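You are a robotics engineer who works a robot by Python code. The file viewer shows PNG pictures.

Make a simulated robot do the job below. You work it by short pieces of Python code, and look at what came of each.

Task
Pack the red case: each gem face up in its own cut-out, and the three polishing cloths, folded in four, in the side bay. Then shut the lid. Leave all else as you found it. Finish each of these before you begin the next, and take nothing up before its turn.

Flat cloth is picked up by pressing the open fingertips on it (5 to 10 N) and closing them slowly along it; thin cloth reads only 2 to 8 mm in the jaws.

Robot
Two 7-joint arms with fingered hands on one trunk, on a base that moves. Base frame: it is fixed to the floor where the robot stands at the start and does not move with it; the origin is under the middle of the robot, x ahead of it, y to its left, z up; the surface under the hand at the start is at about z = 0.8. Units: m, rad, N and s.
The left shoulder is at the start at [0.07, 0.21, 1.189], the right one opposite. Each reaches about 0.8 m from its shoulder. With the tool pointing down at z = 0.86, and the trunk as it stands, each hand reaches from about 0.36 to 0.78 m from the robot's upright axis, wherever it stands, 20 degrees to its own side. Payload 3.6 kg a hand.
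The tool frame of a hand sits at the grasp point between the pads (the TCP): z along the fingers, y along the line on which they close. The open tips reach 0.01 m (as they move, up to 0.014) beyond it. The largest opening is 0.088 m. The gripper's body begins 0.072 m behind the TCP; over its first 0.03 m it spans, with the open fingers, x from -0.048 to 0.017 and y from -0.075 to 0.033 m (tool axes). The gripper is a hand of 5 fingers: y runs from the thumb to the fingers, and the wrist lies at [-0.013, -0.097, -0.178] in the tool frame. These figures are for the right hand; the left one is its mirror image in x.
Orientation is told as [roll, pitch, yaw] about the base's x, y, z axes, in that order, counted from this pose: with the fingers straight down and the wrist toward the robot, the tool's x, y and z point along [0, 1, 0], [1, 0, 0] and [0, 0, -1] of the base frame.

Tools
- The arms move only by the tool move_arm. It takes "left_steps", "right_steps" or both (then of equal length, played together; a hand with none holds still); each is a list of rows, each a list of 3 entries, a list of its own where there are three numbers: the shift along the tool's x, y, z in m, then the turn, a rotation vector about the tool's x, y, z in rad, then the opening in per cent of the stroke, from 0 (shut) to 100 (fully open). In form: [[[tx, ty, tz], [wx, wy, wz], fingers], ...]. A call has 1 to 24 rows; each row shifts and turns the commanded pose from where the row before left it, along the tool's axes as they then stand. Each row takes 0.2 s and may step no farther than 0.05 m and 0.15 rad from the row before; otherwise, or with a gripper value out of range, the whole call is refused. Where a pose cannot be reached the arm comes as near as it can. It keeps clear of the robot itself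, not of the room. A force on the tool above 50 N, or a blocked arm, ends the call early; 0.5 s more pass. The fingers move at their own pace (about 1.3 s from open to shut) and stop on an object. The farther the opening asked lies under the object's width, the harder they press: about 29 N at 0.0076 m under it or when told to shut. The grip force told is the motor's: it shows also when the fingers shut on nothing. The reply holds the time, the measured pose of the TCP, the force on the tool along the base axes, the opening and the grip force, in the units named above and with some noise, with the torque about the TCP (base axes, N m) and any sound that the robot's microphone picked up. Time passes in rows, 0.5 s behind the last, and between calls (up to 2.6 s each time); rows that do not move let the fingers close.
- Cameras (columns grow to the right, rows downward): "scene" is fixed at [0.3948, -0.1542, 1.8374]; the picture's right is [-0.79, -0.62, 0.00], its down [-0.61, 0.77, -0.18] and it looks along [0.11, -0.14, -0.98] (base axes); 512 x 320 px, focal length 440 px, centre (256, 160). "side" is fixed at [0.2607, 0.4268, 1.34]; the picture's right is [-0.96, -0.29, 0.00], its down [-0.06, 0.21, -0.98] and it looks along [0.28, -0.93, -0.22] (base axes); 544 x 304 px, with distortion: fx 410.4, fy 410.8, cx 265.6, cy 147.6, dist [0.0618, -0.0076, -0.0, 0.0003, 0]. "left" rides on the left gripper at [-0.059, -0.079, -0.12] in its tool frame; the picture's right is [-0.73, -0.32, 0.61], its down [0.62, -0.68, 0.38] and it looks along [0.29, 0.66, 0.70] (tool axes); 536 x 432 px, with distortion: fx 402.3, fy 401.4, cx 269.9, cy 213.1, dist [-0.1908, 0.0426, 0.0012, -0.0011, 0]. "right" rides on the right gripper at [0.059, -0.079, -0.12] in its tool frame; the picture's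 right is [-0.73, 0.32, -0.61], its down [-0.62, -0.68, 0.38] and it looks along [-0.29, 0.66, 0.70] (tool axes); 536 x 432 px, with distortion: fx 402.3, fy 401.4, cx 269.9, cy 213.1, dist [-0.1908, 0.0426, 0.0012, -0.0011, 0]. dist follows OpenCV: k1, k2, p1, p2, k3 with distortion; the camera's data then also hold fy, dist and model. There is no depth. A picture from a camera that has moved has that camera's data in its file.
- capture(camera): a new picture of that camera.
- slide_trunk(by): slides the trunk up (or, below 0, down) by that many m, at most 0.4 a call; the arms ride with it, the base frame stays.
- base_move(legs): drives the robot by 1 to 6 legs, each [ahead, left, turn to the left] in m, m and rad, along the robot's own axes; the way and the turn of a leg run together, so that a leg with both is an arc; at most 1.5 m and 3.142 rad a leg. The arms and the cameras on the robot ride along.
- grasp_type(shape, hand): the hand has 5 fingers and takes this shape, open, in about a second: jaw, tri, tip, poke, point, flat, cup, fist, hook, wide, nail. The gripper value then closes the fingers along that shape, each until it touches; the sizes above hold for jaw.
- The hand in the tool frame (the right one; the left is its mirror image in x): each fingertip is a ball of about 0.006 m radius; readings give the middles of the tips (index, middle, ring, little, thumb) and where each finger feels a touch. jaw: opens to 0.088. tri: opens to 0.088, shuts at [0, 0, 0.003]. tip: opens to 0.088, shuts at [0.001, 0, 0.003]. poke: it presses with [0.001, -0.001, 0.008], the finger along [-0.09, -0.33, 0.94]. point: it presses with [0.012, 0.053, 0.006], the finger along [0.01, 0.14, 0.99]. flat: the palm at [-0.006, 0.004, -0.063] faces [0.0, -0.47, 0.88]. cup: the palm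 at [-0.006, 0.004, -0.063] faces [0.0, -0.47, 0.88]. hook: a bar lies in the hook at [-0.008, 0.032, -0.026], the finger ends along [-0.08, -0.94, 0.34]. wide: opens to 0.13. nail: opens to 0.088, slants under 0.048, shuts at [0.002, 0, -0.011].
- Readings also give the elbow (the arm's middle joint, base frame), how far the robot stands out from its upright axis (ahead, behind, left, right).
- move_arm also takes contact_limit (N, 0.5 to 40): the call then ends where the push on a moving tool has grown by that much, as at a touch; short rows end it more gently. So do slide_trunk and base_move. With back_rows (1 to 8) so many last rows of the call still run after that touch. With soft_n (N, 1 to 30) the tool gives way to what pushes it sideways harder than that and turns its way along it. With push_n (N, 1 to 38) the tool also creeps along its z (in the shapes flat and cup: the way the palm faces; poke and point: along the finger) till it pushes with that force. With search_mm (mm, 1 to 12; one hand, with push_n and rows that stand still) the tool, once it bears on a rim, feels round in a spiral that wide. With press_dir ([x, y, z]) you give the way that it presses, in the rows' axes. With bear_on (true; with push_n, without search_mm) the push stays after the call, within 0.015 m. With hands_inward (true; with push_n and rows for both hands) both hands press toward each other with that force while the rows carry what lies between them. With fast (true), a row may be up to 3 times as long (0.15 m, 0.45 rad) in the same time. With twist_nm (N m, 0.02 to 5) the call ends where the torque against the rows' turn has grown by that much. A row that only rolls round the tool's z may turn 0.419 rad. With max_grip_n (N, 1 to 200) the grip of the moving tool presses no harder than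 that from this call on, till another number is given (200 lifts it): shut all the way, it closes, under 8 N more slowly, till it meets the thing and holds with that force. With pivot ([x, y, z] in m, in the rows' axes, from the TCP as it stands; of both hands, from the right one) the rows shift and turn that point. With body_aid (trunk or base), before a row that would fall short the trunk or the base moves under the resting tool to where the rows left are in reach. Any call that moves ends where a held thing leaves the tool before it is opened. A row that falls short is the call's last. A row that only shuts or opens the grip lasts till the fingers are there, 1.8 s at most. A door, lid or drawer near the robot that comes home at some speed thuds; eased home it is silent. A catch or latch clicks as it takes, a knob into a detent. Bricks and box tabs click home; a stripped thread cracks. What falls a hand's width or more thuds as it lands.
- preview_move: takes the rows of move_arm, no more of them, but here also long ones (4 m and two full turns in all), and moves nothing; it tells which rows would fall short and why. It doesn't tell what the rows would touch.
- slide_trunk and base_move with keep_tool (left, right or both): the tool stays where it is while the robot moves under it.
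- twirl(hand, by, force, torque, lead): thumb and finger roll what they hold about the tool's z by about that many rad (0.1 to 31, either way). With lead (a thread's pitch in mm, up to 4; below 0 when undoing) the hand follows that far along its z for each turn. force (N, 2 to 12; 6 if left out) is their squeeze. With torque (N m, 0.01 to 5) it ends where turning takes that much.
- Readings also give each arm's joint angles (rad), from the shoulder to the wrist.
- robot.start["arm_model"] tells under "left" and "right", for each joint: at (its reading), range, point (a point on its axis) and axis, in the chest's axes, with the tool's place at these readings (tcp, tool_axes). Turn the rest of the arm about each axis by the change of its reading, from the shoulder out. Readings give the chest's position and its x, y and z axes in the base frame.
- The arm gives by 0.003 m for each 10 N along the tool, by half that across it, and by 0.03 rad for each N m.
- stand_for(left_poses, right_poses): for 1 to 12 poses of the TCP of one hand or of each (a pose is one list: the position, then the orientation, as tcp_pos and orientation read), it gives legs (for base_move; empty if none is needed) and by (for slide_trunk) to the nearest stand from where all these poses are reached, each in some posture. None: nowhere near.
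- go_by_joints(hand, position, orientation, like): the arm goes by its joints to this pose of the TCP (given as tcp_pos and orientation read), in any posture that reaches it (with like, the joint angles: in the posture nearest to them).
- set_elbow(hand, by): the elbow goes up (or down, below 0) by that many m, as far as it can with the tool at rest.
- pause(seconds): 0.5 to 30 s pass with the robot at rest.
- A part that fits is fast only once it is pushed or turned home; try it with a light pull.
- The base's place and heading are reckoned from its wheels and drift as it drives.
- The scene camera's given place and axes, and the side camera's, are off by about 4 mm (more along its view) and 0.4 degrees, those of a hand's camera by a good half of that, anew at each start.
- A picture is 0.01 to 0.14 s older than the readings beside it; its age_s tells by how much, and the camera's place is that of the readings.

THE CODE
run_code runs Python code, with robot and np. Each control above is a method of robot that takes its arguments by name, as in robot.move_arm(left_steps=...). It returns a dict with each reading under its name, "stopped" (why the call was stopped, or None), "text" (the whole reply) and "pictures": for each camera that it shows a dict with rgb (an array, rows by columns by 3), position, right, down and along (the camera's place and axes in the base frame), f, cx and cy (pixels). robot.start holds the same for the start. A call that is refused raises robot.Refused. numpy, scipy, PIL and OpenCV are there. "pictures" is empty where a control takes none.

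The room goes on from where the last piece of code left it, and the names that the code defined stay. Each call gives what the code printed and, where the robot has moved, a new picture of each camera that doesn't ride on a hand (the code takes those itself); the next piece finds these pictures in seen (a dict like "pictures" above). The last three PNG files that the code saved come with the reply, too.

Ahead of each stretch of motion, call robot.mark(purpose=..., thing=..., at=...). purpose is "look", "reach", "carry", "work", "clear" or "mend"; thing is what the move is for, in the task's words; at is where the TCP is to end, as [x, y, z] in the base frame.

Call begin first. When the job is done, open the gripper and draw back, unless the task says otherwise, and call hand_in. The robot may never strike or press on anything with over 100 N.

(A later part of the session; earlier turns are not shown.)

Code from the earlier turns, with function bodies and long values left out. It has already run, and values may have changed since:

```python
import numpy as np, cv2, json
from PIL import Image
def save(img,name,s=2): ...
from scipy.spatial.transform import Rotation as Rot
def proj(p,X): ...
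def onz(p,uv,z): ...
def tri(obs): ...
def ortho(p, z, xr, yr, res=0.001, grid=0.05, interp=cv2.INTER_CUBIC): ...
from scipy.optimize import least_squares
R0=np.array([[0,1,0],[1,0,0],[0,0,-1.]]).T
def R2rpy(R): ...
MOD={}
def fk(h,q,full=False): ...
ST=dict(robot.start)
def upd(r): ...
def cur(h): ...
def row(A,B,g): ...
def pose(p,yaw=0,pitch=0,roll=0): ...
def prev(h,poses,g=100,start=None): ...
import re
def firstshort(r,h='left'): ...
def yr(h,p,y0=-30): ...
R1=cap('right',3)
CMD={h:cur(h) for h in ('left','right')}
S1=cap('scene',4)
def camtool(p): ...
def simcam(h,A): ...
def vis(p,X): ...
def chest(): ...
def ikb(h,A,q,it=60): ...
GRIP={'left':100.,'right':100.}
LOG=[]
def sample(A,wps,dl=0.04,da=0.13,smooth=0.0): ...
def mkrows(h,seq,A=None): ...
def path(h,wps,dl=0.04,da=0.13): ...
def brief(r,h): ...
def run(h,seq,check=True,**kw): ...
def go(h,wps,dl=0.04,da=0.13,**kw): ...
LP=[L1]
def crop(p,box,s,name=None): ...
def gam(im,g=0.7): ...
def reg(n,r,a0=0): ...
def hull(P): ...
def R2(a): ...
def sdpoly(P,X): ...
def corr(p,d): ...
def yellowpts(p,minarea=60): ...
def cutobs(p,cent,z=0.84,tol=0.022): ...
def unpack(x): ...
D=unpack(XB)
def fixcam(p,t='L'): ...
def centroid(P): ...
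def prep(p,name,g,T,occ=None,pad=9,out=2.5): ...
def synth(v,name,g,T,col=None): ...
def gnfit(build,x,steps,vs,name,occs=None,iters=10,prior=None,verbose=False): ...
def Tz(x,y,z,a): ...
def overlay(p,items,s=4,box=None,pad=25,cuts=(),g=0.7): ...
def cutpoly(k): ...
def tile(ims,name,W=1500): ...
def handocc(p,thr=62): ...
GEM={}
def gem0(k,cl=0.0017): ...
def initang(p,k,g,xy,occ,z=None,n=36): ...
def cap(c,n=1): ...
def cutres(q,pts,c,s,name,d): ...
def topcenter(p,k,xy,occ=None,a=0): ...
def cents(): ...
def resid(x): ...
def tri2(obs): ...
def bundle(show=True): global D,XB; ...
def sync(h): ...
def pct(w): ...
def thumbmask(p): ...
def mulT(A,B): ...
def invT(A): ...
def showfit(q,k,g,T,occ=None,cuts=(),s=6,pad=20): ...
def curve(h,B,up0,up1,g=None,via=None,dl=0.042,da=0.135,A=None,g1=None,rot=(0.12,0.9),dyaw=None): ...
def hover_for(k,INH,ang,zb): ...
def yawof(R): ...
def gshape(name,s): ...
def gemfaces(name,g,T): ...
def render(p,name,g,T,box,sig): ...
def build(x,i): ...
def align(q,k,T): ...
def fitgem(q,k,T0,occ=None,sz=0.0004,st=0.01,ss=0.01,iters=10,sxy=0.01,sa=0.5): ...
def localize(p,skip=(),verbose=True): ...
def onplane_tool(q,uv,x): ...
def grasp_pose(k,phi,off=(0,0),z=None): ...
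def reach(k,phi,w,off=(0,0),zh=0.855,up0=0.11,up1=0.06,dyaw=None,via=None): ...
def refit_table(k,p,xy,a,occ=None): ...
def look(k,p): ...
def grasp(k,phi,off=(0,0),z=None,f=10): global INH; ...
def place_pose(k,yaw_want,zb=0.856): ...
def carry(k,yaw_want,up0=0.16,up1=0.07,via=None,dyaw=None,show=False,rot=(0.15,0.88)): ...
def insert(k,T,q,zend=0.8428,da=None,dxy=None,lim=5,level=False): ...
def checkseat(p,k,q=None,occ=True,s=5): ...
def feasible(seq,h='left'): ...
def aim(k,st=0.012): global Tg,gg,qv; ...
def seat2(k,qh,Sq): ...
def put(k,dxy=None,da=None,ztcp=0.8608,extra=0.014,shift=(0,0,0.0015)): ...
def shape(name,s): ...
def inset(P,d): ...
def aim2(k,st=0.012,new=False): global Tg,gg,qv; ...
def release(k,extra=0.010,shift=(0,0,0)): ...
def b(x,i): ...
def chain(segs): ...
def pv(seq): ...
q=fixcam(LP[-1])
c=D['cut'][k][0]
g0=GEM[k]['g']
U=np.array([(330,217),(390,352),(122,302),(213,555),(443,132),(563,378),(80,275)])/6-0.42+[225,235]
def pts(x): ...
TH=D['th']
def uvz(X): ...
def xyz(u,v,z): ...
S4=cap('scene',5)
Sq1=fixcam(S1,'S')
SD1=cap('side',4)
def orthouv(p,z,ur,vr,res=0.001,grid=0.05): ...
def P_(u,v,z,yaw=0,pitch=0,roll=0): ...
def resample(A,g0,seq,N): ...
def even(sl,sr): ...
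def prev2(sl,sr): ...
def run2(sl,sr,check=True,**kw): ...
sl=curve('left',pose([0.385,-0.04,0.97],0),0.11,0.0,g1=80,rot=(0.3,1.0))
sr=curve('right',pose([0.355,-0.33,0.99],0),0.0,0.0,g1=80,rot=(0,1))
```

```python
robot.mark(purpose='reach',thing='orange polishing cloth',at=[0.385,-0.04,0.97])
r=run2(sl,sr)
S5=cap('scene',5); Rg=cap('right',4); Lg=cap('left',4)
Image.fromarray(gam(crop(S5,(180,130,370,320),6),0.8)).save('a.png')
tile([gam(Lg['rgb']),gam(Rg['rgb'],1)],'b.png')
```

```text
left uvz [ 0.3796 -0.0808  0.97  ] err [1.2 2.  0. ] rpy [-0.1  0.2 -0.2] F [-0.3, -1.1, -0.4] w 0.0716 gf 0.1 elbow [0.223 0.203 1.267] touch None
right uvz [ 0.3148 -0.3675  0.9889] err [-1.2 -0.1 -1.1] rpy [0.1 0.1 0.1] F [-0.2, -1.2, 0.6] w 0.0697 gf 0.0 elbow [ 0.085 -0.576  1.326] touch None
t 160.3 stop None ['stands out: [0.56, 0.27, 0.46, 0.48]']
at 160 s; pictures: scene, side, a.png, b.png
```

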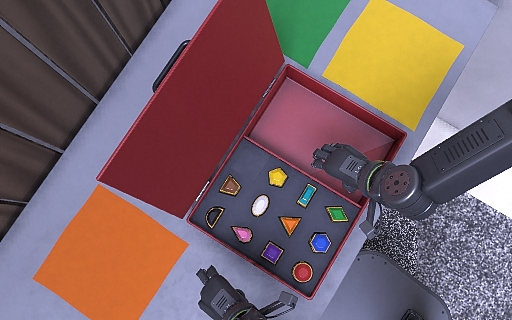

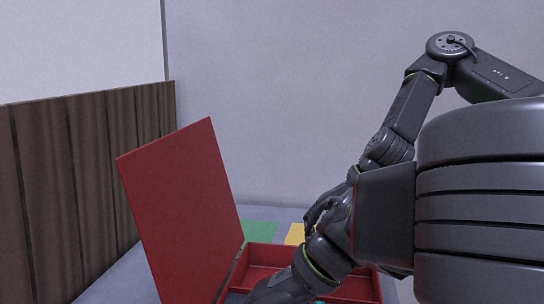

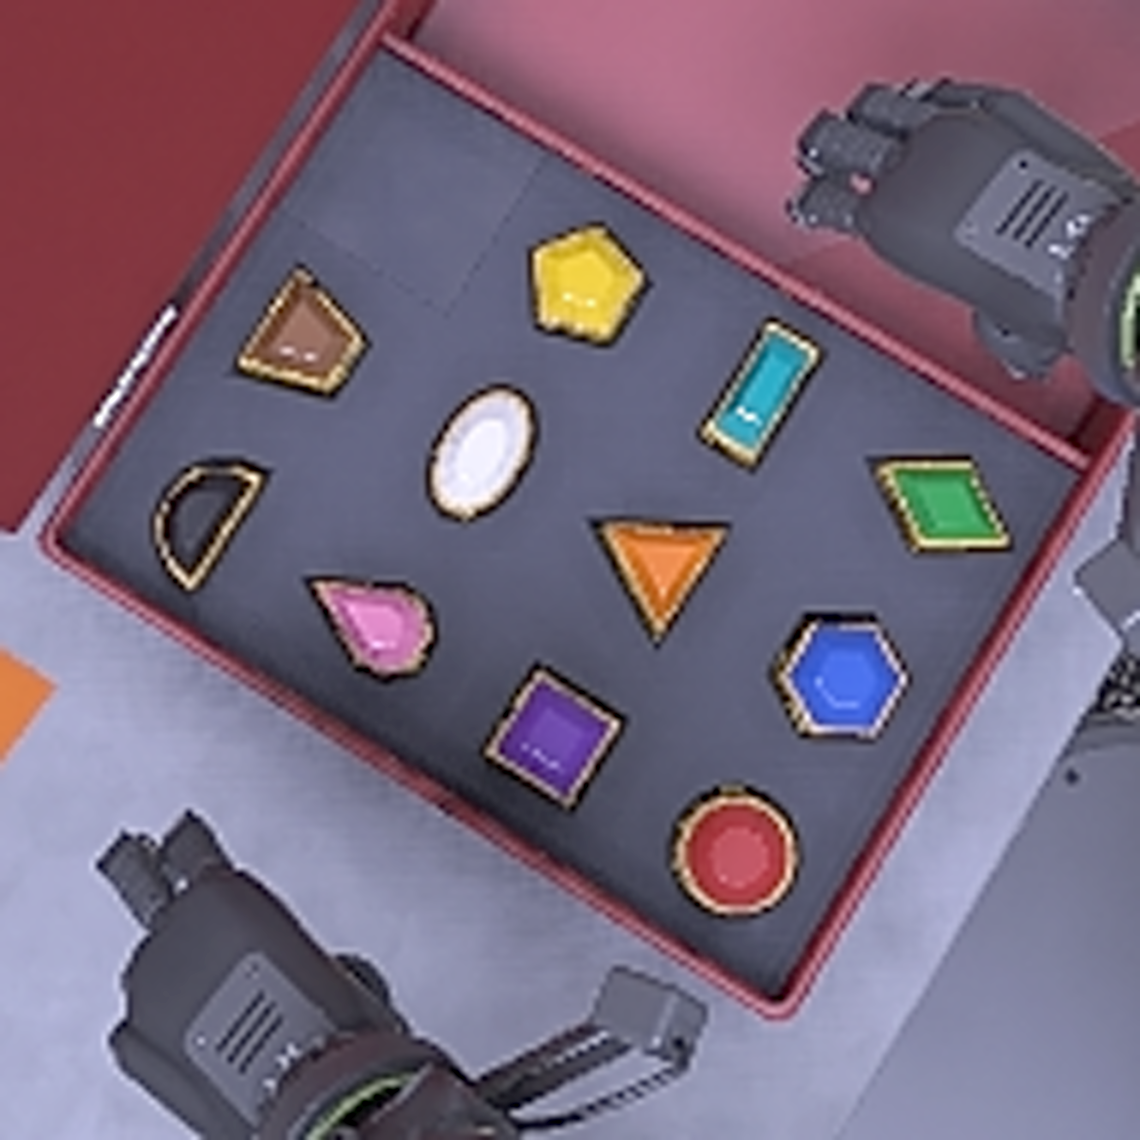

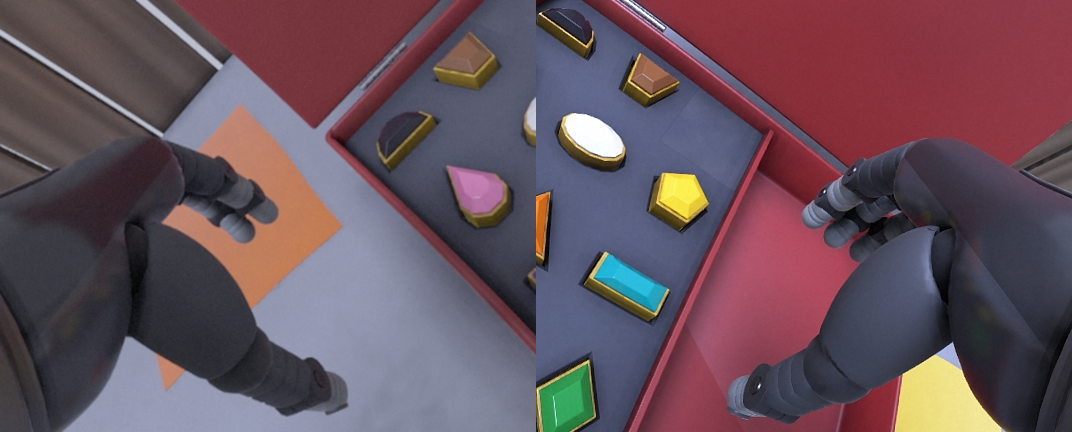

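```python
obsR=[]
for k in ('half','trap','oval','pent','rect'):
    c=D['cut'][k][0]; hid=0.0066; g=dict(GEM[k]['g']); g['hb']-=hid; z0=0.8404+hid
    b=lambda x,i:(g,Tz(c[0]+x[0],c[1]+x[1],z0,TH+x[2]))
    x,rms=gnfit(b,np.zeros(3),[3e-4,3e-4,0.02],[Rg],k,None,iters=15,prior=(np.zeros(3),[.01,.01,.03]))
    print(k,x*1000,rms); obsR.append((np.r_[c,z0+0.015],proj(Rg,np.r_[c+x[:2],z0+0.015])[0]))
s=least_squares(lambda d:np.r_[np.concatenate([(proj(corr(Rg,d),X)[0]-uv)/1.0 for X,uv in obsR]),d/np.array([.0025]*3+[.004]*3)],np.zeros(6),x_scale=0.001,loss='soft_l1')
D['R']=s.x; print(s.x,np.round(s.fun,1))
bx,by,bh=ST['robot x, y, heading']; tgt=xyz(-0.02,0.035,0)[:2]; dh=TH-bh
def leg_to(tgt,head):
    bx,by,bh=ST['robot x, y, heading']; d=R2(-bh)@(np.array(tgt)-[bx,by]); a=head-bh
    # an arc: way and turn run together
    if abs(a)>1e-4:
        M=np.array([[np.sin(a),-(1-np.cos(a))],[1-np.cos(a),np.sin(a)]])/a; d=np.linalg.solve(M,d)
    return [float(d[0]),float(d[1]),float(a)]
leg=leg_to(tgt,TH); print(tgt,leg)
robot.mark(purpose='reach',thing='orange polishing cloth',at=[float(v) for v in xyz(0.48,0.15,0.97)])
r=upd(robot.base_move(legs=[leg])); print(r['stopped'],r['robot x, y, heading'],uvz(r['left_tcp_pos']),uvz(r['right_tcp_pos']))
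sync('left'); sync('right')
Lo=cap('left',3); Ro=cap('right',3)
tile([gam(Lo['rgb']),Ro['rgb'],gam(orthouv(fixcam(Lo),0.8,(0.4,0.85),(-0.2,0.3))),orthouv(fixcam(Ro,'R'),0.8,(0.4,0.85),(-0.3,0.2))],'a.png',1100)
```

```text
half [ -2.6153  -2.3158 -11.5883] [15.9]
trap [-1.965  -3.1048 -7.41  ] [16.8]
oval [-1.7705 -1.8371 17.8231] [16.1]
pent [-0.9519 -1.715  -6.2657] [14.5]
rect [-0.5136 -1.4027 -6.4033] [13.2]
[-0.0001 -0.0012 -0.0012 -0.0012  0.0004 -0.0019] [ 0.8 -0.  -1.  -0.8  0.6 -0.2 -0.4  0.2 -0.1  0.5 -0.  -0.5 -0.5 -0.3  0.1 -0.5]
[-0.0238  0.0326] [0.10107619750955046, 0.18354610212989017, 0.11263657921327917]
None [-0.0181, 0.0328, 0.106] [0.4829 0.1492 0.9704] [ 0.4496 -0.1425  0.9897]
at 163 s; pictures: scene, side, a.png
```

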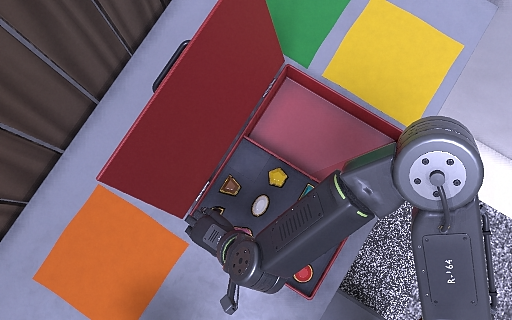

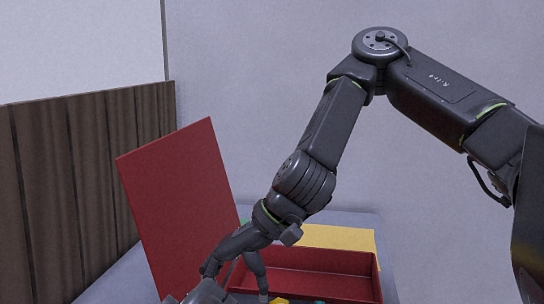

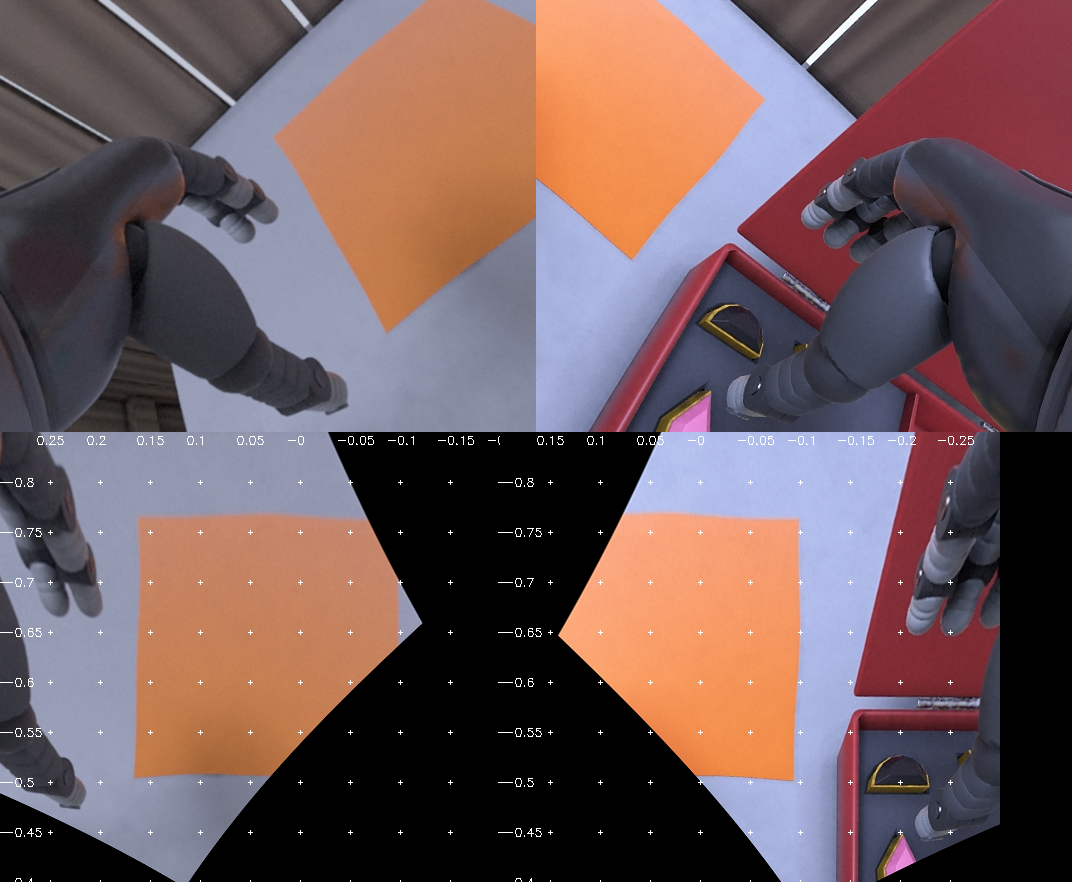

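```python
robot.mark(purpose='reach',thing='orange polishing cloth',at=[float(v) for v in xyz(0.634,0.128,0.81)])
r=upd(robot.grasp_type(shape='jaw',hand='left')); GRIP['left']=100
sync('left'); sync('right')
UC=0.6345
sl=curve('left',P_(UC,0.128,0.825),0.0,0.05,g=80,rot=(0,0.8))
sr=curve('right',P_(UC,-0.061,0.825),0.0,0.05,g=80,via=[xyz(0.455,-0.05,0.975),xyz(0.52,-0.055,0.95)],rot=(0,0.8))
print(np.array([np.r_[uvz(s[0][0])] for s in sr]).T)
print(prev2(sl+[(P_(UC,0.128,0.806),80)],sr+[(P_(UC,-0.061,0.806),80)]))
```

```text
[[ 0.4523  0.4601  0.4832  0.5178  0.5517  0.584   0.6125  0.631   0.6345]
 [-0.1202 -0.0845 -0.0576 -0.0546 -0.0565 -0.0583 -0.0598 -0.0608 -0.061 ]
 [ 0.9857  0.9777  0.9645  0.9467  0.9271  0.9049  0.8781  0.8463  0.825 ]]
['right hand would fall short: row 3, 4, 5, 6, 7, 8, 9, 10 (row 3: joint 1, 2 at its end (1 is at the shoulder); short by 0.011 m and 0.0 rad; another posture of the arm reaches the last pose; with body_aid the robot looks for a place from which the rows are in reach)']
at 164 s; pictures: scene, side
```

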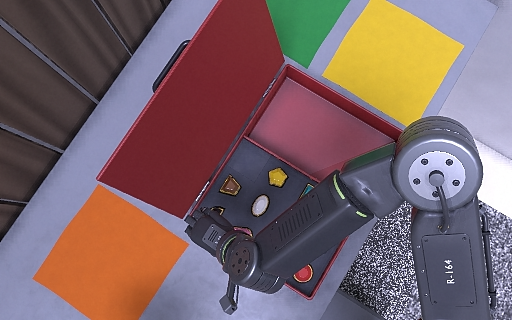

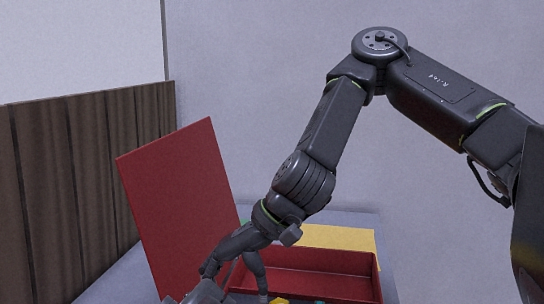

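```python
print(ST['right_joint angles'],ST['left_joint angles'],uvz(ST['right_elbow']),uvz(ST['left_elbow']))
def allik(h,A,n=60,seed=0):
    rs=np.random.RandomState(seed); m=MOD[h]; out=[]
    for i in range(n):
        q,ok=ikb(h,A,rs.uniform(m['rng'][:,0],m['rng'][:,1]),80)
        if ok:
            c,Rc=chest(); e=c+Rc@fk(h,q,True)[2][3]; out.append(np.r_[q,uvz(e),np.minimum(q-m['rng'][:,0],m['rng'][:,1]-q).min()])
    out=np.array(out); return out[np.argsort(out[:,9])] if len(out) else out
np.set_printoptions(precision=2)
print(allik('right',CMD['right']))
print(allik('right',P_(UC,-0.061,0.806),40))
np.set_printoptions(precision=4)
```

```text
[-0.859, 2.391, 0.646, 2.283, -2.201, 0.908, -1.41] [1.941, 0.674, -2.15, 2.112, 0.935, -1.086, 1.665] [ 0.2448 -0.3746  1.327 ] [0.297  0.4145 1.267 ]
[[ 1.46  1.02 -1.53  2.28 -2.27  1.38 -1.82  0.24 -0.42  1.17  0.03]
 [ 1.46  1.02 -1.53  2.28 -2.27  1.38 -1.82  0.24 -0.42  1.17  0.03]
 [ 1.46  1.02 -1.53  2.28  0.87 -1.38  1.32  0.24 -0.42  1.17  0.03]
 [ 1.47  1.02 -1.54  2.28  0.87 -1.38  1.33  0.24 -0.42  1.17  0.04]
 [ 1.48  1.02 -1.55  2.28 -2.27  1.37 -1.81  0.24 -0.42  1.17  0.04]
 [ 1.48  1.02 -1.56  2.28  0.87 -1.37  1.33  0.24 -0.42  1.17  0.04]
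 [ 1.57  1.02 -1.65  2.28  0.89 -1.33  1.36  0.24 -0.42  1.19  0.08]
 [ 1.66  1.01 -1.76  2.28  0.9  -1.29  1.4   0.24 -0.42  1.2   0.12]
 [ 1.75  1.   -1.86  2.28  0.91 -1.25  1.43  0.24 -0.42  1.22  0.16]
 [ 1.76  1.   -1.86  2.28 -2.23  1.25 -1.71  0.24 -0.42  1.22  0.16]
 [-1.12  2.22  0.98  2.28  0.94 -1.11  1.54  0.24 -0.41  1.26  0.03]
 [-1.12  2.22  0.98  2.28  0.94 -1.11  1.54  0.24 -0.41  1.26  0.03]
 [-0.91  2.34  0.72  2.28  0.95 -0.96  1.67  0.24 -0.38  1.31  0.23]
 [ 2.24  0.8  -2.43  2.28  0.95 -0.95  1.68  0.24 -0.38  1.31  0.13]
 [ 2.24  0.79 -2.44  2.28 -2.19  0.95 -1.46  0.24 -0.38  1.32  0.13]
 [ 2.27  0.77 -2.47  2.28 -2.19  0.92 -1.44  0.24 -0.38  1.32  0.09]
 [ 2.31  0.73 -2.53  2.28 -2.19  0.87 -1.39  0.24 -0.37  1.34  0.03]
 [-0.76  2.49  0.52  2.28  0.93 -0.8   1.82  0.24 -0.35  1.36  0.07]
 [-0.75  2.52  0.5   2.28  0.93 -0.77  1.85  0.24 -0.34  1.36  0.05]
 [-0.73  2.54  0.48  2.28  0.92 -0.76  1.87  0.24 -0.34  1.37  0.03]]
[[ 0.68  0.05 -0.47  1.12  0.07 -1.13  0.44  0.27 -0.18  0.97  0.29]
 [ 0.62 -0.31  0.14  1.12 -0.35 -1.07  0.02  0.25 -0.09  0.97  0.09]
 [ 0.62 -0.31  0.14  1.12 -0.35 -1.07  0.01  0.25 -0.09  0.97  0.09]
 [ 0.62 -0.33  0.17  1.12 -0.37 -1.07 -0.01  0.25 -0.08  0.97  0.07]
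 [ 0.62 -0.34  0.18  1.12 -0.37 -1.06 -0.01  0.25 -0.08  0.97  0.06]
 [ 0.62 -0.34  0.19  1.12 -0.38 -1.06 -0.02  0.25 -0.08  0.97  0.06]
 [ 0.78  0.19 -0.77  1.12  0.26 -1.1   0.64  0.28 -0.21  0.99  0.32]
 [ 0.82  0.22 -0.85  1.12 -2.83  1.09 -2.45  0.29 -0.22  1.    0.03]
 [ 0.82  0.22 -0.87  1.12 -2.82  1.08 -2.44  0.29 -0.22  1.    0.04]
 [ 0.84  0.24 -0.91  1.12  0.34 -1.07  0.73  0.29 -0.23  1.    0.34]
 [ 0.96  0.31 -1.17  1.12  0.49 -1.02  0.88  0.3  -0.25  1.03  0.4 ]
 [ 1.02  0.33 -1.29  1.12  0.55 -0.98  0.95  0.31 -0.25  1.04  0.43]
 [ 1.18  0.35 -1.59  1.12 -2.44  0.89 -2.04  0.33 -0.26  1.08  0.42]
 [ 1.27  0.34 -1.77  1.12 -2.36  0.83 -1.95  0.34 -0.25  1.1   0.51]
 [ 1.57  0.17 -2.41  1.12 -2.06  0.54 -1.62  0.36 -0.21  1.17  0.16]
 [ 1.62  0.11 -2.54  1.12  1.14 -0.47  1.59  0.36 -0.2   1.18  0.03]
 [ 1.62  0.11 -2.54  1.12 -2.    0.47 -1.55  0.36 -0.2   1.18  0.03]
 [ 1.62  0.11 -2.54  1.12 -2.    0.48 -1.55  0.36 -0.2   1.18  0.03]]
at 164 s; pictures: none, as the robot has not moved
```

```python
def lid_dist(X):
    u,v,z=uvz(X); d=np.array([0.3,0.954]); rel=np.array([u-0.5346,z-0.875]); s=np.clip(rel@d,-0.08,0.32); e=rel-s*d
    dv=max(0,v+0.1375,-0.57-v); return np.hypot(np.linalg.norm(e),dv)
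def simjoint(h,qa,qb,verbose=False):
    c,Rc=chest(); P=[];E=[];ld=[]
    for s in np.linspace(0,1,21):
        p,R,pts,_=fk(h,qa+(qb-qa)*s,True); p=c+Rc@p; R=Rc@R; P.append(p); E.append(c+Rc@pts[3])
        ld.append(min(lid_dist(p+R@[0,0.06,0]),lid_dist(p+R@[0,-0.06,0]),lid_dist(c+Rc@pts[5])-0.05,lid_dist(p+R@[0.07,-0.08,-0.12])))
    P=np.array(P); a,b=P[0],P[-1]; t=np.clip((P-a)@(b-a)/((b-a)@(b-a)+1e-9),0,1); dev=np.linalg.norm(P-a-t[:,None]*(b-a),axis=1)
    if verbose: print(np.round(np.array([uvz(p) for p in P]).T,2)); print(np.round(np.array([uvz(p) for p in E]).T,2))
    return round(dev.max(),3),round(min(a[2],b[2])-P[:,2].min(),3),round(min(ld),3)
qa=np.array(ST['right_joint angles'])
for tgt in ((0.5,-0.055,0.95),(0.4,-0.15,1.0),(0.33,-0.35,1.0),(0.25,-0.5,1.0)):
    A=P_(*tgt)
    for nm,qs_ in (('normal',[1.6,0.7,-1.9,2.0,0.9,-1.1,1.5]),('flipwrist',[1.6,0.7,-1.9,2.0,-2.2,1.1,-1.6])):
        q,ok=ikb('right',A,qs_,200); print(tgt,nm,ok,np.round(q,2),simjoint('right',qa,q))
```

```text
(0.5, -0.055, 0.95) normal True [ 1.66  0.63 -1.88  2.    0.86 -1.23  1.57] (np.float64(0.2), np.float64(0.0), np.float64(0.006))
(0.5, -0.055, 0.95) flipwrist True [ 1.67  0.63 -1.9   2.   -2.28  1.22 -1.57] (np.float64(0.241), np.float64(0.033), np.float64(0.006))
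(0.4, -0.15, 1.0) normal True [ 1.83  1.1  -1.9   2.47  0.91 -1.32  1.49] (np.float64(0.205), np.float64(0.0), np.float64(0.058))
(0.4, -0.15, 1.0) flipwrist True [ 1.84  1.09 -1.91  2.47 -2.23  1.31 -1.65] (np.float64(0.209), np.float64(0.005), np.float64(0.058))
(0.33, -0.35, 1.0) normal True [ 1.88  1.98 -1.85  2.44  1.18 -1.09  0.54] (np.float64(0.251), np.float64(0.0), np.float64(0.058))
(0.33, -0.35, 1.0) flipwrist True [ 1.89  1.98 -1.86  2.44 -1.96  1.1  -2.61] (np.float64(0.131), np.float64(0.0), np.float64(0.058))
(0.25, -0.5, 1.0) normal True [ 1.75  2.29 -1.68  2.09  1.62 -1.03 -0.23] (np.float64(0.345), np.float64(0.0), np.float64(0.058))
(0.25, -0.5, 1.0) flipwrist False [ 0.87  2.28 -1.38  2.24 -1.65  0.37 -2.97] (np.float64(0.085), np.float64(0.0), np.float64(0.058))
at 164 s; pictures: none, as the robot has not moved
```

```python
for tgt in ((0.44,-0.055,0.98),(0.42,-0.09,0.99)):
    A=P_(*tgt); q,ok=ikb('right',A,[1.6,0.7,-1.9,2.0,0.9,-1.1,1.5],200); print(tgt,np.round(q,2),simjoint('right',qa,q,True))
# could rows do it instead?  out to the right and back in
sync('right')
for mid in ((0.35,-0.45,0.95),(0.25,-0.55,0.9),(0.3,-0.6,0.95),(0.2,-0.4,0.92)):
    seq=[(P_(*mid),80),(P_(0.45,-0.06,0.93),80),(P_(UC,-0.061,0.825),80)]
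    print(mid,feasible(seq,'right'))
```

```text
[[ 0.45  0.44  0.44  0.44  0.44  0.45  0.46  0.48  0.49  0.5   0.51  0.52  0.53  0.54  0.54  0.53  0.52  0.5   0.48  0.46  0.44]
 [-0.14 -0.16 -0.17 -0.18 -0.18 -0.19 -0.2  -0.21 -0.23 -0.24 -0.25 -0.24 -0.23 -0.2  -0.17 -0.13 -0.1  -0.07 -0.05 -0.05 -0.05]
 [ 0.99  1.    1.01  1.03  1.05  1.08  1.1   1.13  1.14  1.14  1.14  1.13  1.11  1.1   1.08  1.06  1.04  1.02  1.01  0.99  0.98]]
[[ 0.25  0.21  0.18  0.15  0.13  0.1   0.09  0.08  0.07  0.07  0.08  0.1   0.12  0.14  0.17  0.2   0.22  0.25  0.27  0.29  0.3 ]
 [-0.37 -0.4  -0.41 -0.43 -0.45 -0.46 -0.47 -0.48 -0.48 -0.48 -0.48 -0.48 -0.47 -0.46 -0.45 -0.44 -0.43 -0.41 -0.39 -0.37 -0.35]
 [ 1.33  1.33  1.34  1.33  1.32  1.3   1.28  1.25  1.23  1.2   1.18  1.16  1.14  1.13  1.12  1.12  1.13  1.15  1.17  1.19  1.22]]
(0.44, -0.055, 0.98) [ 1.73  0.69 -1.86  2.24  0.89 -1.38  1.68] (np.float64(0.196), np.float64(0.0), np.float64(0.039))
[[ 0.45  0.44  0.43  0.43  0.44  0.44  0.45  0.46  0.48  0.49  0.5   0.51  0.51  0.52  0.52  0.51  0.5   0.49  0.47  0.44  0.42]
 [-0.14 -0.16 -0.17 -0.17 -0.18 -0.18 -0.19 -0.2  -0.22 -0.23 -0.24 -0.24 -0.23 -0.21 -0.19 -0.15 -0.12 -0.1  -0.08 -0.08 -0.09]
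 [ 0.99  1.    1.01  1.03  1.05  1.08  1.11  1.13  1.15  1.15  1.15  1.15  1.13  1.11  1.09  1.07  1.05  1.04  1.02  1.    0.99]]
[[ 0.25  0.22  0.18  0.16  0.13  0.11  0.09  0.07  0.07  0.07  0.07  0.09  0.1   0.12  0.15  0.17  0.2   0.22  0.24  0.26  0.28]
 [-0.37 -0.39 -0.41 -0.43 -0.44 -0.46 -0.47 -0.47 -0.48 -0.48 -0.48 -0.48 -0.48 -0.47 -0.47 -0.46 -0.44 -0.43 -0.42 -0.4  -0.39]
 [ 1.33  1.34  1.34  1.33  1.33  1.31  1.29  1.27  1.24  1.22  1.2   1.18  1.16  1.15  1.14  1.14  1.15  1.16  1.18  1.2   1.23]]
(0.42, -0.09, 0.99) [ 1.77  0.83 -1.87  2.36  0.9  -1.37  1.64] (np.float64(0.198), np.float64(0.0), np.float64(0.058))
(0.35, -0.45, 0.95) (None, '')
(0.25, -0.55, 0.9) (None, '')
(0.3, -0.6, 0.95) (None, '')
(0.2, -0.4, 0.92) (1, 'joint 4 at its end (1 is at ')
at 164 s; pictures: scene, side
```

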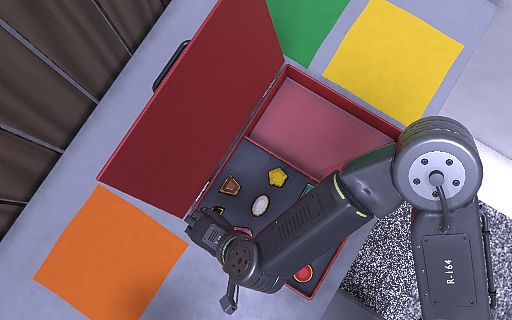

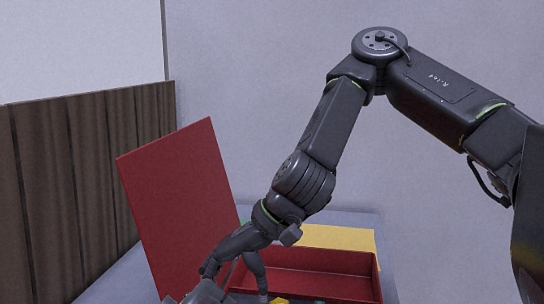

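```python
sync('right'); sync('left')
def bez(h,ctrl,B,g,dl=0.047,A=None):
    return curve(h,B,0.0,0.04,g=g,via=ctrl,dl=dl,rot=(0,0.8),A=A)
for vv in (-0.3,-0.36,-0.42,-0.48,-0.55):
  for uu in (0.38,0.33):
    for zz in (0.95,):
        sr=bez('right',[xyz(uu,vv,zz),xyz(uu,vv,zz),xyz(0.42,-0.03,0.95),xyz(0.52,-0.055,0.94)],P_(UC,-0.061,0.825),80)
        if len(sr)>24: sr=sr[:len(sr)-2*(len(sr)-24)]+sr[len(sr)-2*(len(sr)-24)+1::2]
        print(vv,uu,zz,len(sr),round(min(uvz(s[0][0])[1] for s in sr),3),feasible(sr,'right'))
```

```text
-0.3 0.38 0.95 15 -0.289 (None, '')
-0.3 0.33 0.95 16 -0.271 (4, 'joint 4 at its end (1 is at ')
-0.36 0.38 0.95 17 -0.343 (None, '')
-0.36 0.33 0.95 18 -0.327 (8, 'joint 4 at its end (1 is at ')
-0.42 0.38 0.95 20 -0.384 (None, '')
-0.42 0.33 0.95 20 -0.385 (None, '')
-0.48 0.38 0.95 22 -0.44 (None, '')
-0.48 0.33 0.95 22 -0.444 (None, '')
-0.55 0.38 0.95 24 -0.525 (20, 'joint 1, 2 at its end (1 is ')
-0.55 0.33 0.95 24 -0.522 (None, '')
at 164 s; pictures: scene, side
```

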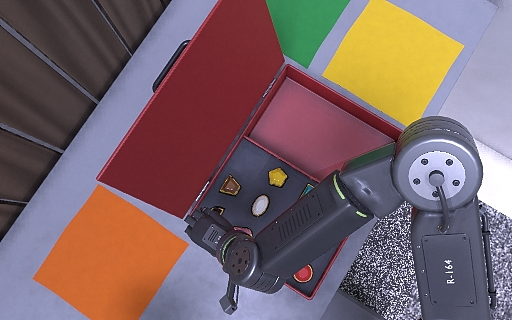

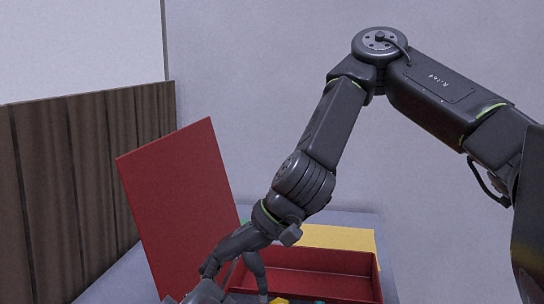

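```python
sr=bez('right',[xyz(0.385,-0.31,0.945),xyz(0.385,-0.31,0.945),xyz(0.42,-0.03,0.945),xyz(0.52,-0.055,0.935)],P_(UC,-0.061,0.825),80)
sl=curve('left',P_(UC,0.128,0.825),0.0,0.05,g=80,rot=(0,0.8))
sl,sr=even(sl,sr); print(np.array([np.r_[uvz(s[0][0])] for s in sr]).T); print(prev2(sl,sr))
n=max(i for i,s in enumerate(sr) if uvz(s[0][0])[0]<0.47)+1
r=run2(sl[:n],sr[:n])
if r:
    print(ST['right_joint angles'],ST['left_joint angles'])
    if ST['right_joint angles'][0]>0.5: r=run2(sl[n:],sr[n:])
    print(ST['right_joint angles'],ST['left_joint angles'])
def both(n=3,name='a.png',s=1.5):
    global Lo,Ro
    Lo=cap('left',n); Ro=cap('right',n); LP.append(Lo)
    im=np.hstack([gam(Lo['rgb'],0.75),Ro['rgb']]); save(im,name,s)
both()
```

```text
[[ 0.4399  0.4236  0.4073  0.3906  0.3914  0.3977  0.4054  0.4159  0.4328  0.4682  0.513   0.5556  0.5952  0.6267  0.6345]
 [-0.1683 -0.2103 -0.2526 -0.2947 -0.2586 -0.2123 -0.1662 -0.1207 -0.0773 -0.0494 -0.0499 -0.055  -0.0584 -0.0606 -0.061 ]
 [ 0.9826  0.9714  0.9602  0.9487  0.945   0.945   0.9448  0.9443  0.9432  0.9387  0.9266  0.9082  0.8838  0.8509  0.825 ]]
['right hand would fall short: row 10, 11, 12, 13, 14, 15 (row 10: joint 1, 2 at its end (1 is at the shoulder); short by 0.038 m and 0.0 rad; another posture of the arm reaches the last pose; with body_aid the robot looks for a place from which the rows are in reach)']
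NOT MOVED: right hand would fall short: row 10 (row 10: joint 1, 2 at its end (1 is at the shoulder); short by 0.038 m and 0.0 rad; another posture of the arm reaches the last pose; with body_aid the robot looks for a place from which the rows are in reach)
left fingertips at the last pose, as now bent (base frame): [[0.632, 0.199, 0.877], [0.631, 0.213, 0.876], [0.624, 0.226, 0.878], [0.619, 0.24, 0.892], [0.533, 0.193, 0.878]]
right fingertips at the last pose, as now bent (base frame): [[0.511, 0.013, 0.936], [0.512, -0.001, 0.936], [0.515, -0.015, 0.939], [0.516, -0.028, 0.952], [0.429, -0.001, 0.936]]
at 164 s; pictures: scene, side, a.png
```

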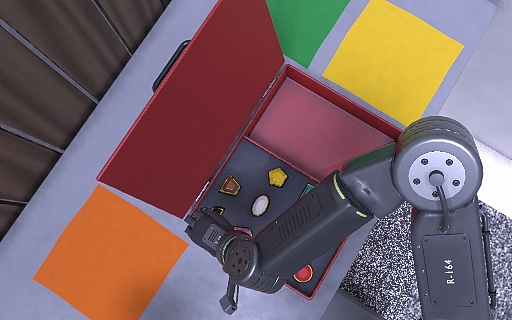

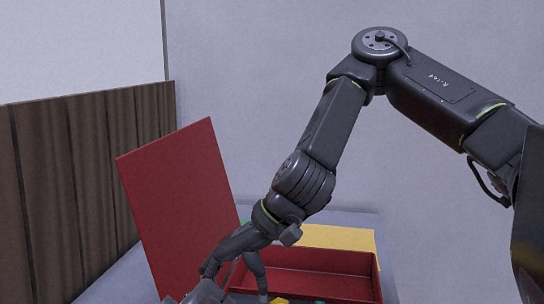

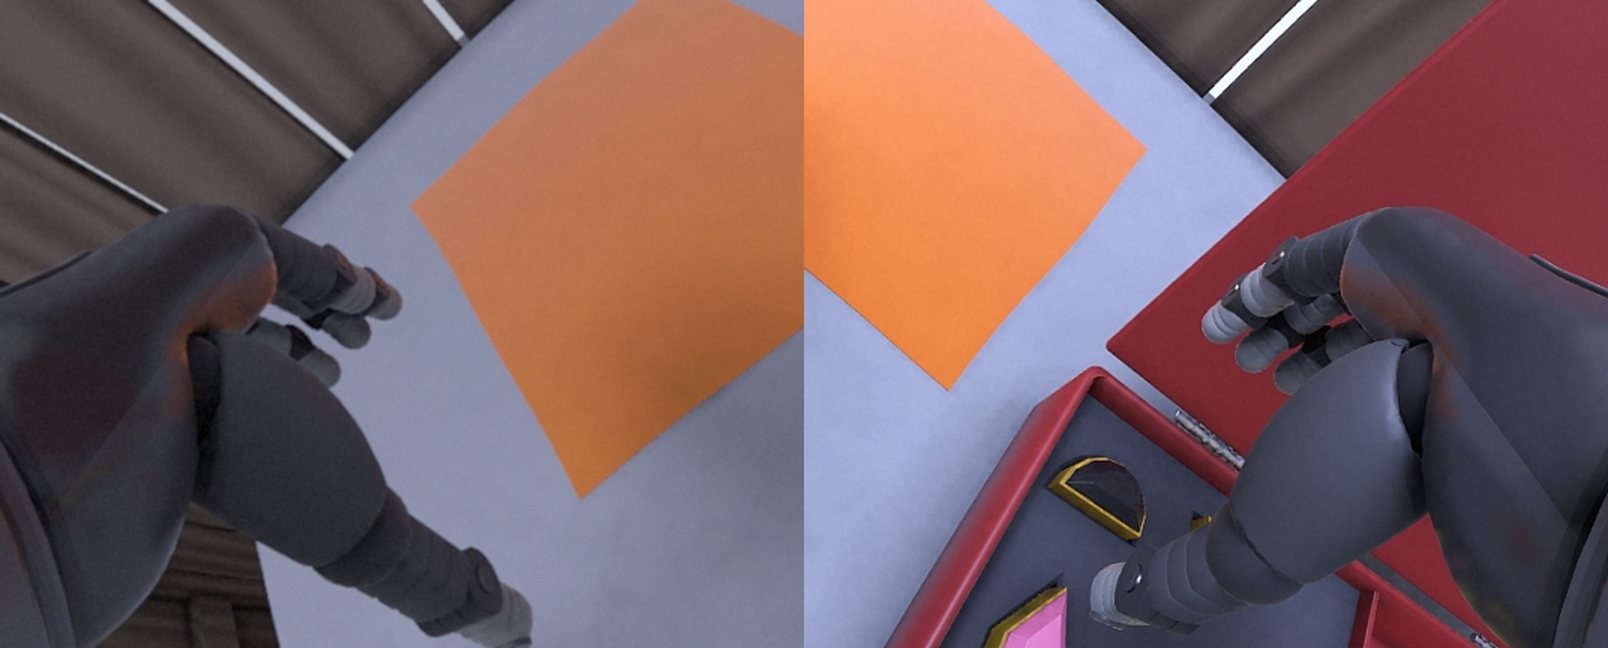

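```python
A=P_(0.355,-0.29,1.0); qa,ok=ikb('right',A,ST['right_joint angles'],100); print(qa,ok)
for tgt in ((0.40,-0.12,0.99),(0.42,-0.06,0.98),(0.38,-0.2,1.0),(0.44,-0.06,0.95)):
    q,ok=ikb('right',P_(*tgt),[1.7,0.8,-1.9,2.2,0.9,-1.2,1.5],200); print(tgt,ok,np.round(q,2),simjoint('right',qa,q))
```

```text
[ 0.3128  1.9275 -0.5316  2.4833 -2.117   0.7799 -2.0428] False
(0.4, -0.12, 0.99) True [ 1.79  0.97 -1.9   2.46  0.88 -1.36  1.61] (np.float64(0.19), np.float64(0.0), np.float64(0.102))
(0.42, -0.06, 0.98) True [ 1.77  0.7  -1.9   2.32  0.89 -1.38  1.74] (np.float64(0.191), np.float64(0.0), np.float64(0.102))
(0.38, -0.2, 1.0) False [ 1.89  1.32 -1.96  2.48  0.96 -1.23  1.29] (np.float64(0.185), np.float64(0.0), np.float64(0.092))
(0.44, -0.06, 0.95) True [ 1.67  0.69 -1.9   2.23  0.8  -1.34  1.7 ] (np.float64(0.188), np.float64(0.0), np.float64(0.084))
at 164 s; pictures: none, as the robot has not moved
```

```python
robot.mark(purpose='reach',thing='orange polishing cloth',at=[float(v) for v in xyz(UC,-0.061,0.81)])
sync('right'); r=go('right',[P_(0.375,-0.31,0.975)]); print(ST['right_joint angles'])
B=P_(0.425,-0.06,0.965); q,ok=ikb('right',B,[1.7,0.7,-1.9,2.2,0.9,-1.3,1.7],200); print(q,ok,simjoint('right',np.array(ST['right_joint angles']),q))
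try:
    r=upd(robot.go_by_joints(hand='right',position=[float(v) for v in B[0]],orientation=[float(v) for v in R2rpy(B[1])],like=[float(v) for v in q]))
    CMD['right']=B; brief(r,'right'); print(ST['right_joint angles'],uvz(ST['right_elbow']))
except robot.Refused as e: print('refused',e)
```

```text
right t 165.3 pos [ 0.4073 -0.2664  0.9749] rpy [0.2 0.  6.4] err mm [ 0.1 -0.1 -0.1] deg [0.2 0.  0. ] F [-0.1, -0.8, 0.1] w 0.0697 gf 0.1 stop None
    ["right joints allow a turn about the tool's z of: [0.349, -0.349]"]
[0.15, 1.92, -0.49, 2.402, -2.232, 0.691, -1.991]
[ 1.7281  0.6968 -1.911   2.2932  0.8422 -1.3716  1.7372] True (np.float64(0.179), np.float64(0.0), np.float64(0.086))
right t 169.0 pos [ 0.4288 -0.0126  0.9653] rpy [0.1 0.2 6.3] err mm [-0.2 -0.3  0.3] deg [ 0.1  0.2 -0.1] F [-0.1, -0.2, -0.2] w 0.0698 gf 0.0 stop None
[1.84, 0.661, -2.032, 2.299, 0.864, -1.297, 1.81] [ 0.3033 -0.3459  1.245 ]
at 169 s; pictures: scene, side
```

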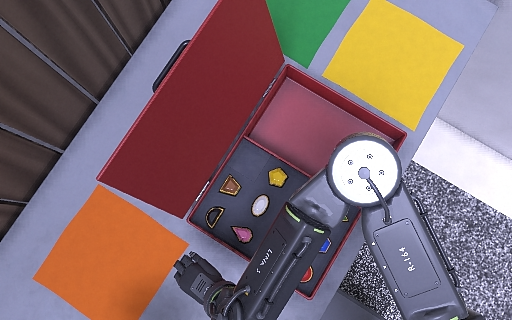

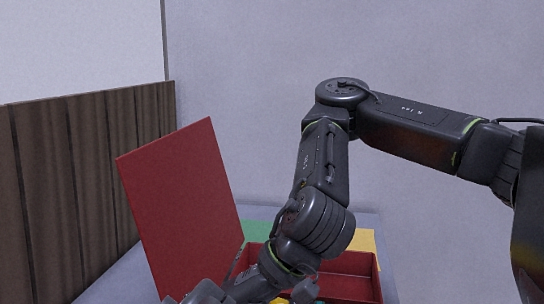

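```python
sync('left'); sync('right')
sl=curve('left',P_(UC,0.128,0.822),0.0,0.05,g=80,rot=(0,0.8))
sr=curve('right',P_(UC,-0.059,0.822),0.0,0.05,g=80,rot=(0,0.8))
print(prev2(sl+[(P_(UC,0.128,0.806),80)],sr+[(P_(UC,-0.059,0.806),80)]))
r=run2(sl,sr)
if r: print(ST['right_joint angles'],ST['left_joint angles'],ST['left_fingertips'],ST['right_fingertips']); both()
```

```text
['every row is in reach']
left uvz [0.6341 0.128  0.8219] err [-0.4 -0.1 -0.1] rpy [-0.1  0.1  6.5] F [-0.6, -1.2, -0.1] w 0.07 gf 0.1 elbow [0.351 0.308 1.154] touch None
right uvz [ 0.6352 -0.0589  0.8222] err [0.7 0.1 0.2] rpy [-0.1 -0.1  6.4] F [-0.3, -1.4, -0.1] w 0.0698 gf 0.1 elbow [ 0.349 -0.242  1.146] touch None
t 171.6 stop None ['stands out: [0.72, 0.27, 0.36, 0.35]']
[1.47, 0.291, -2.091, 1.164, 0.946, -0.724, 1.363] [1.503, 0.295, -2.152, 1.18, 0.969, -0.695, 1.401] [[-0.0047, 0.0413, 0.0032], [0.009, 0.0412, 0.003], [0.0228, 0.0419, -0.0003], [0.0359, 0.0424, -0.0126], [-0.0001, -0.0412, 0.0017]] [[0.0049, 0.0412, 0.0027], [-0.0088, 0.0408, 0.0039], [-0.0232, 0.0421, 0.0001], [-0.0361, 0.0417, -0.0135], [-0.0003, -0.0418, 0.0026]]
at 172 s; pictures: scene, side, a.png
```

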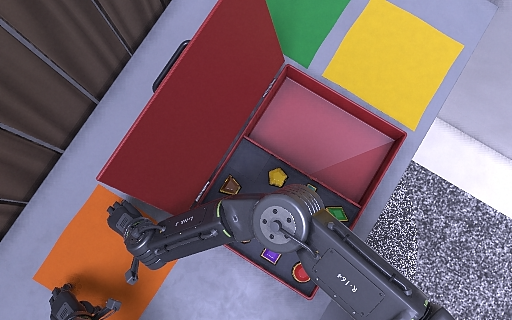

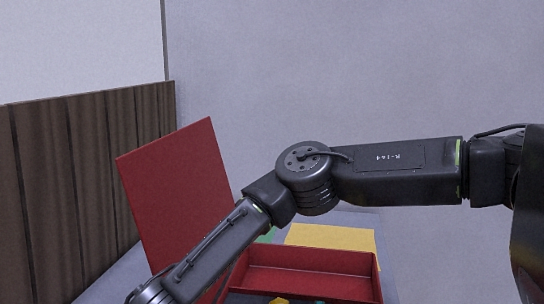

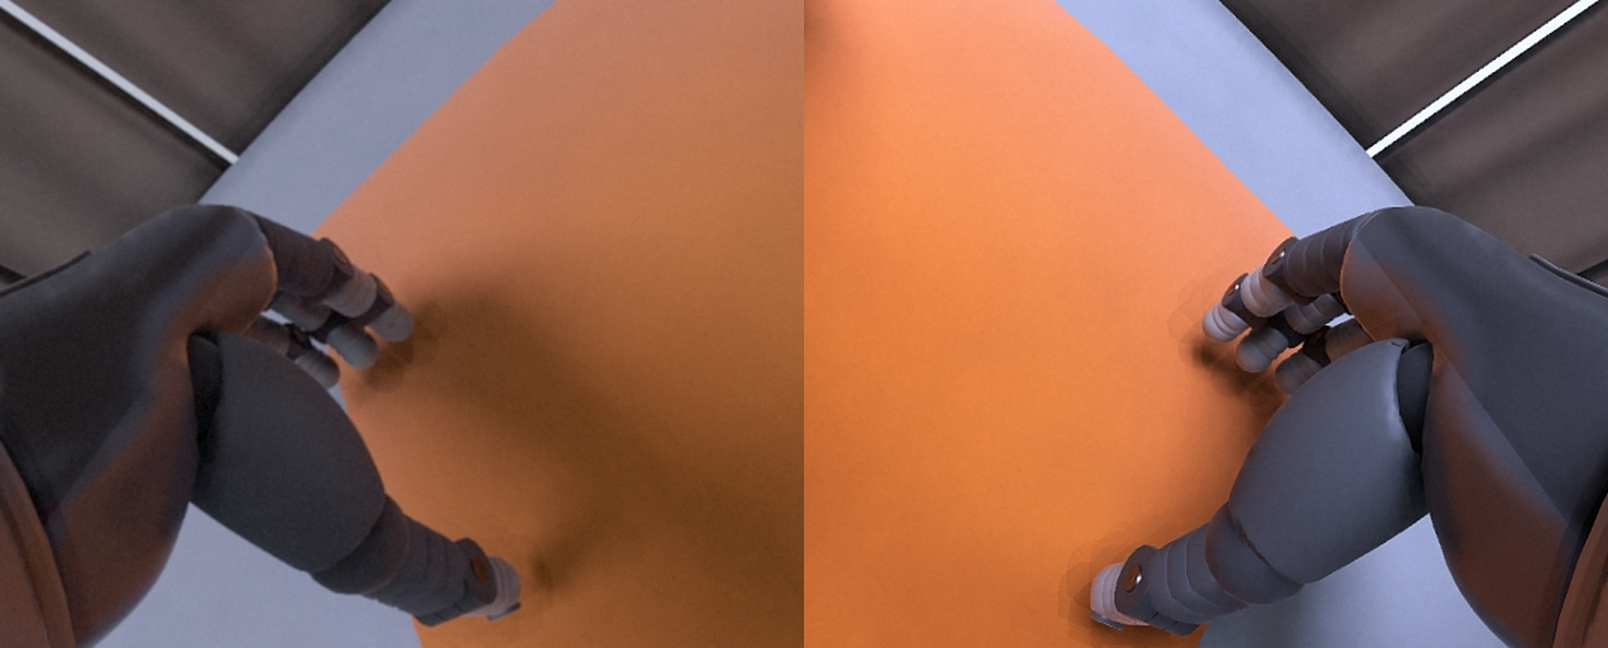

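```python
robot.mark(purpose='work',thing='orange polishing cloth',at=[float(v) for v in xyz(UC,0.128,0.809)])
sync('left'); sync('right')
def hold(h,gs,dz=0.0):
    A=(CMD[h][0]+[0,0,dz],CMD[h][1]); return [(A,g) for g in gs]
r=run2(hold('left',[80]*5,-0.009),hold('right',[80]*5,-0.009),push_n=6,check=False)
print(r['text'])
```

```text
left uvz [0.6345 0.1268 0.8098] err [ 0.5 -1.1 -3.1] rpy [-0.1 -0.4  6.5] F [-0.3, -1.2, 5.9] w 0.0697 gf 0.0 elbow [0.351 0.303 1.143] touch None
right uvz [ 0.6356 -0.0588  0.8098] err [ 0.4  0.2 -3.4] rpy [-0.1 -0.5  6.4] F [-0.5, -0.7, 6.4] w 0.0697 gf 0.0 elbow [ 0.349 -0.237  1.135] touch None
t 173.2 stop None ['stands out: [0.72, 0.27, 0.35, 0.35]']
time: 173.2
left_tcp_pos: [0.6164, 0.1967, 0.8098]
left_orientation: [-0.002, -0.007, 0.113]
left_force: [-0.3, -1.2, 5.9]
left_mean force: [-0.08, -1.08, 4.16]
left_moment: [0.31, -0.16, 0.24]
left_grip_width: 0.0697
left_gripper_force: 0.0
left_shape: jaw
left_fingertips: [[-0.0047, 0.0413, 0.0032], [0.0091, 0.0415, 0.0032], [0.0228, 0.0419, -0.0003], [0.0359, 0.0424, -0.0126], [-0.0001, -0.0412, 0.0017]]
left_joint angles: [1.466, 0.278, -2.147, 1.14, 0.941, -0.679, 1.41]
left_elbow: [0.315, 0.34, 1.143]
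right_tcp_pos: [0.6382, 0.0124, 0.8098]
right_orientation: [-0.002, -0.009, 0.112]
right_force: [-0.5, -0.7, 6.4]
right_mean force: [-0.02, -0.8, 4.7]
right_moment: [0.02, -0.24, 0.0]
right_grip_width: 0.0697
right_gripper_force: 0.0
right_shape: jaw
right_fingertips: [[0.0049, 0.0412, 0.0027], [-0.0088, 0.0408, 0.0039], [-0.0232, 0.0421, 0.0001], [-0.0361, 0.0417, -0.0135], [0.0001, -0.0426, 0.0016]]
right_joint angles: [1.435, 0.276, -2.087, 1.121, 0.92, -0.705, 1.368]
right_elbow: [0.373, -0.197, 1.135]
left joints allow a turn about the tool's z of: [0.349, -1.047]
right joints allow a turn about the tool's z of: [1.047, -0.349]
trunk travel left (down, up): [-0.726, 0.214]
robot x, y, heading: [-0.0181, 0.0328, 0.106]
stands out: [0.72, 0.27, 0.35, 0.35]
chest position: [-0.0209, 0.0308, 1.1924]
chest axes: [[0.9941, 0.1084, -0.0006], [-0.1084, 0.9941, 0.0], [0.0006, 0.0, 1.0]]
at 173 s; pictures: scene, side
```

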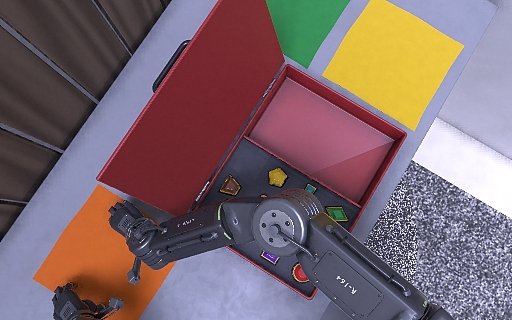

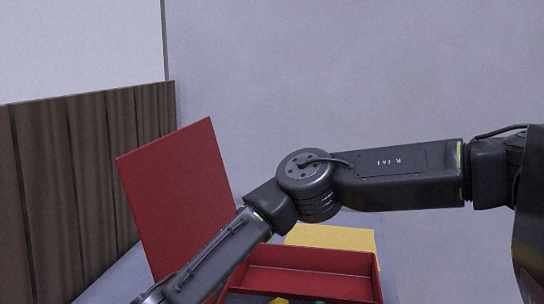

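```python
def lean(A,deg,axis=(0,1,0)):
    a=Rot.from_euler('z',TH).as_matrix()@np.array(axis,float); return (A[0],Rot.from_rotvec(a*np.radians(deg)).as_matrix()@A[1])
def mom(r,h):
    M=np.array(r[h+'_moment']); R=cur(h)[1]; return np.round(R.T@M,2)
r=run2([(lean(CMD['left'],-1.0),80)]*3,[(lean(CMD['right'],-1.1),80)]*3,push_n=7,check=False)
print(mom(r,'left'),mom(r,'right'),r['left_fingertips'][4],r['right_fingertips'][4])
print([l for l in LOG[-3].split('\n') if 'moment' in l])
```

```text
left uvz [0.6343 0.1269 0.8104] err [-0.2  0.1  0.6] rpy [ 0.1 -0.9  6.5] F [1.4, -0.7, 8.4] w 0.0742 gf 7.8 elbow [0.351 0.304 1.143] touch None
right uvz [ 0.6353 -0.059   0.8099] err [-0.3 -0.3  0.1] rpy [-0.3 -1.2  6.3] F [1.1, 0.5, 7.4] w 0.0698 gf 0.1 elbow [ 0.349 -0.239  1.135] touch None
t 174.5 stop None ['stands out: [0.72, 0.27, 0.35, 0.35]']
[ 0.28  0.19 -0.23] [ 0.11 -0.02  0.05] [0.0002, -0.0413, 0.0025] [0.0001, -0.0426, 0.0016]
['left_moment: [0.21, 0.04, 0.24]', 'right_moment: [0.17, -0.04, 0.08]']
at 175 s; pictures: scene, side
```

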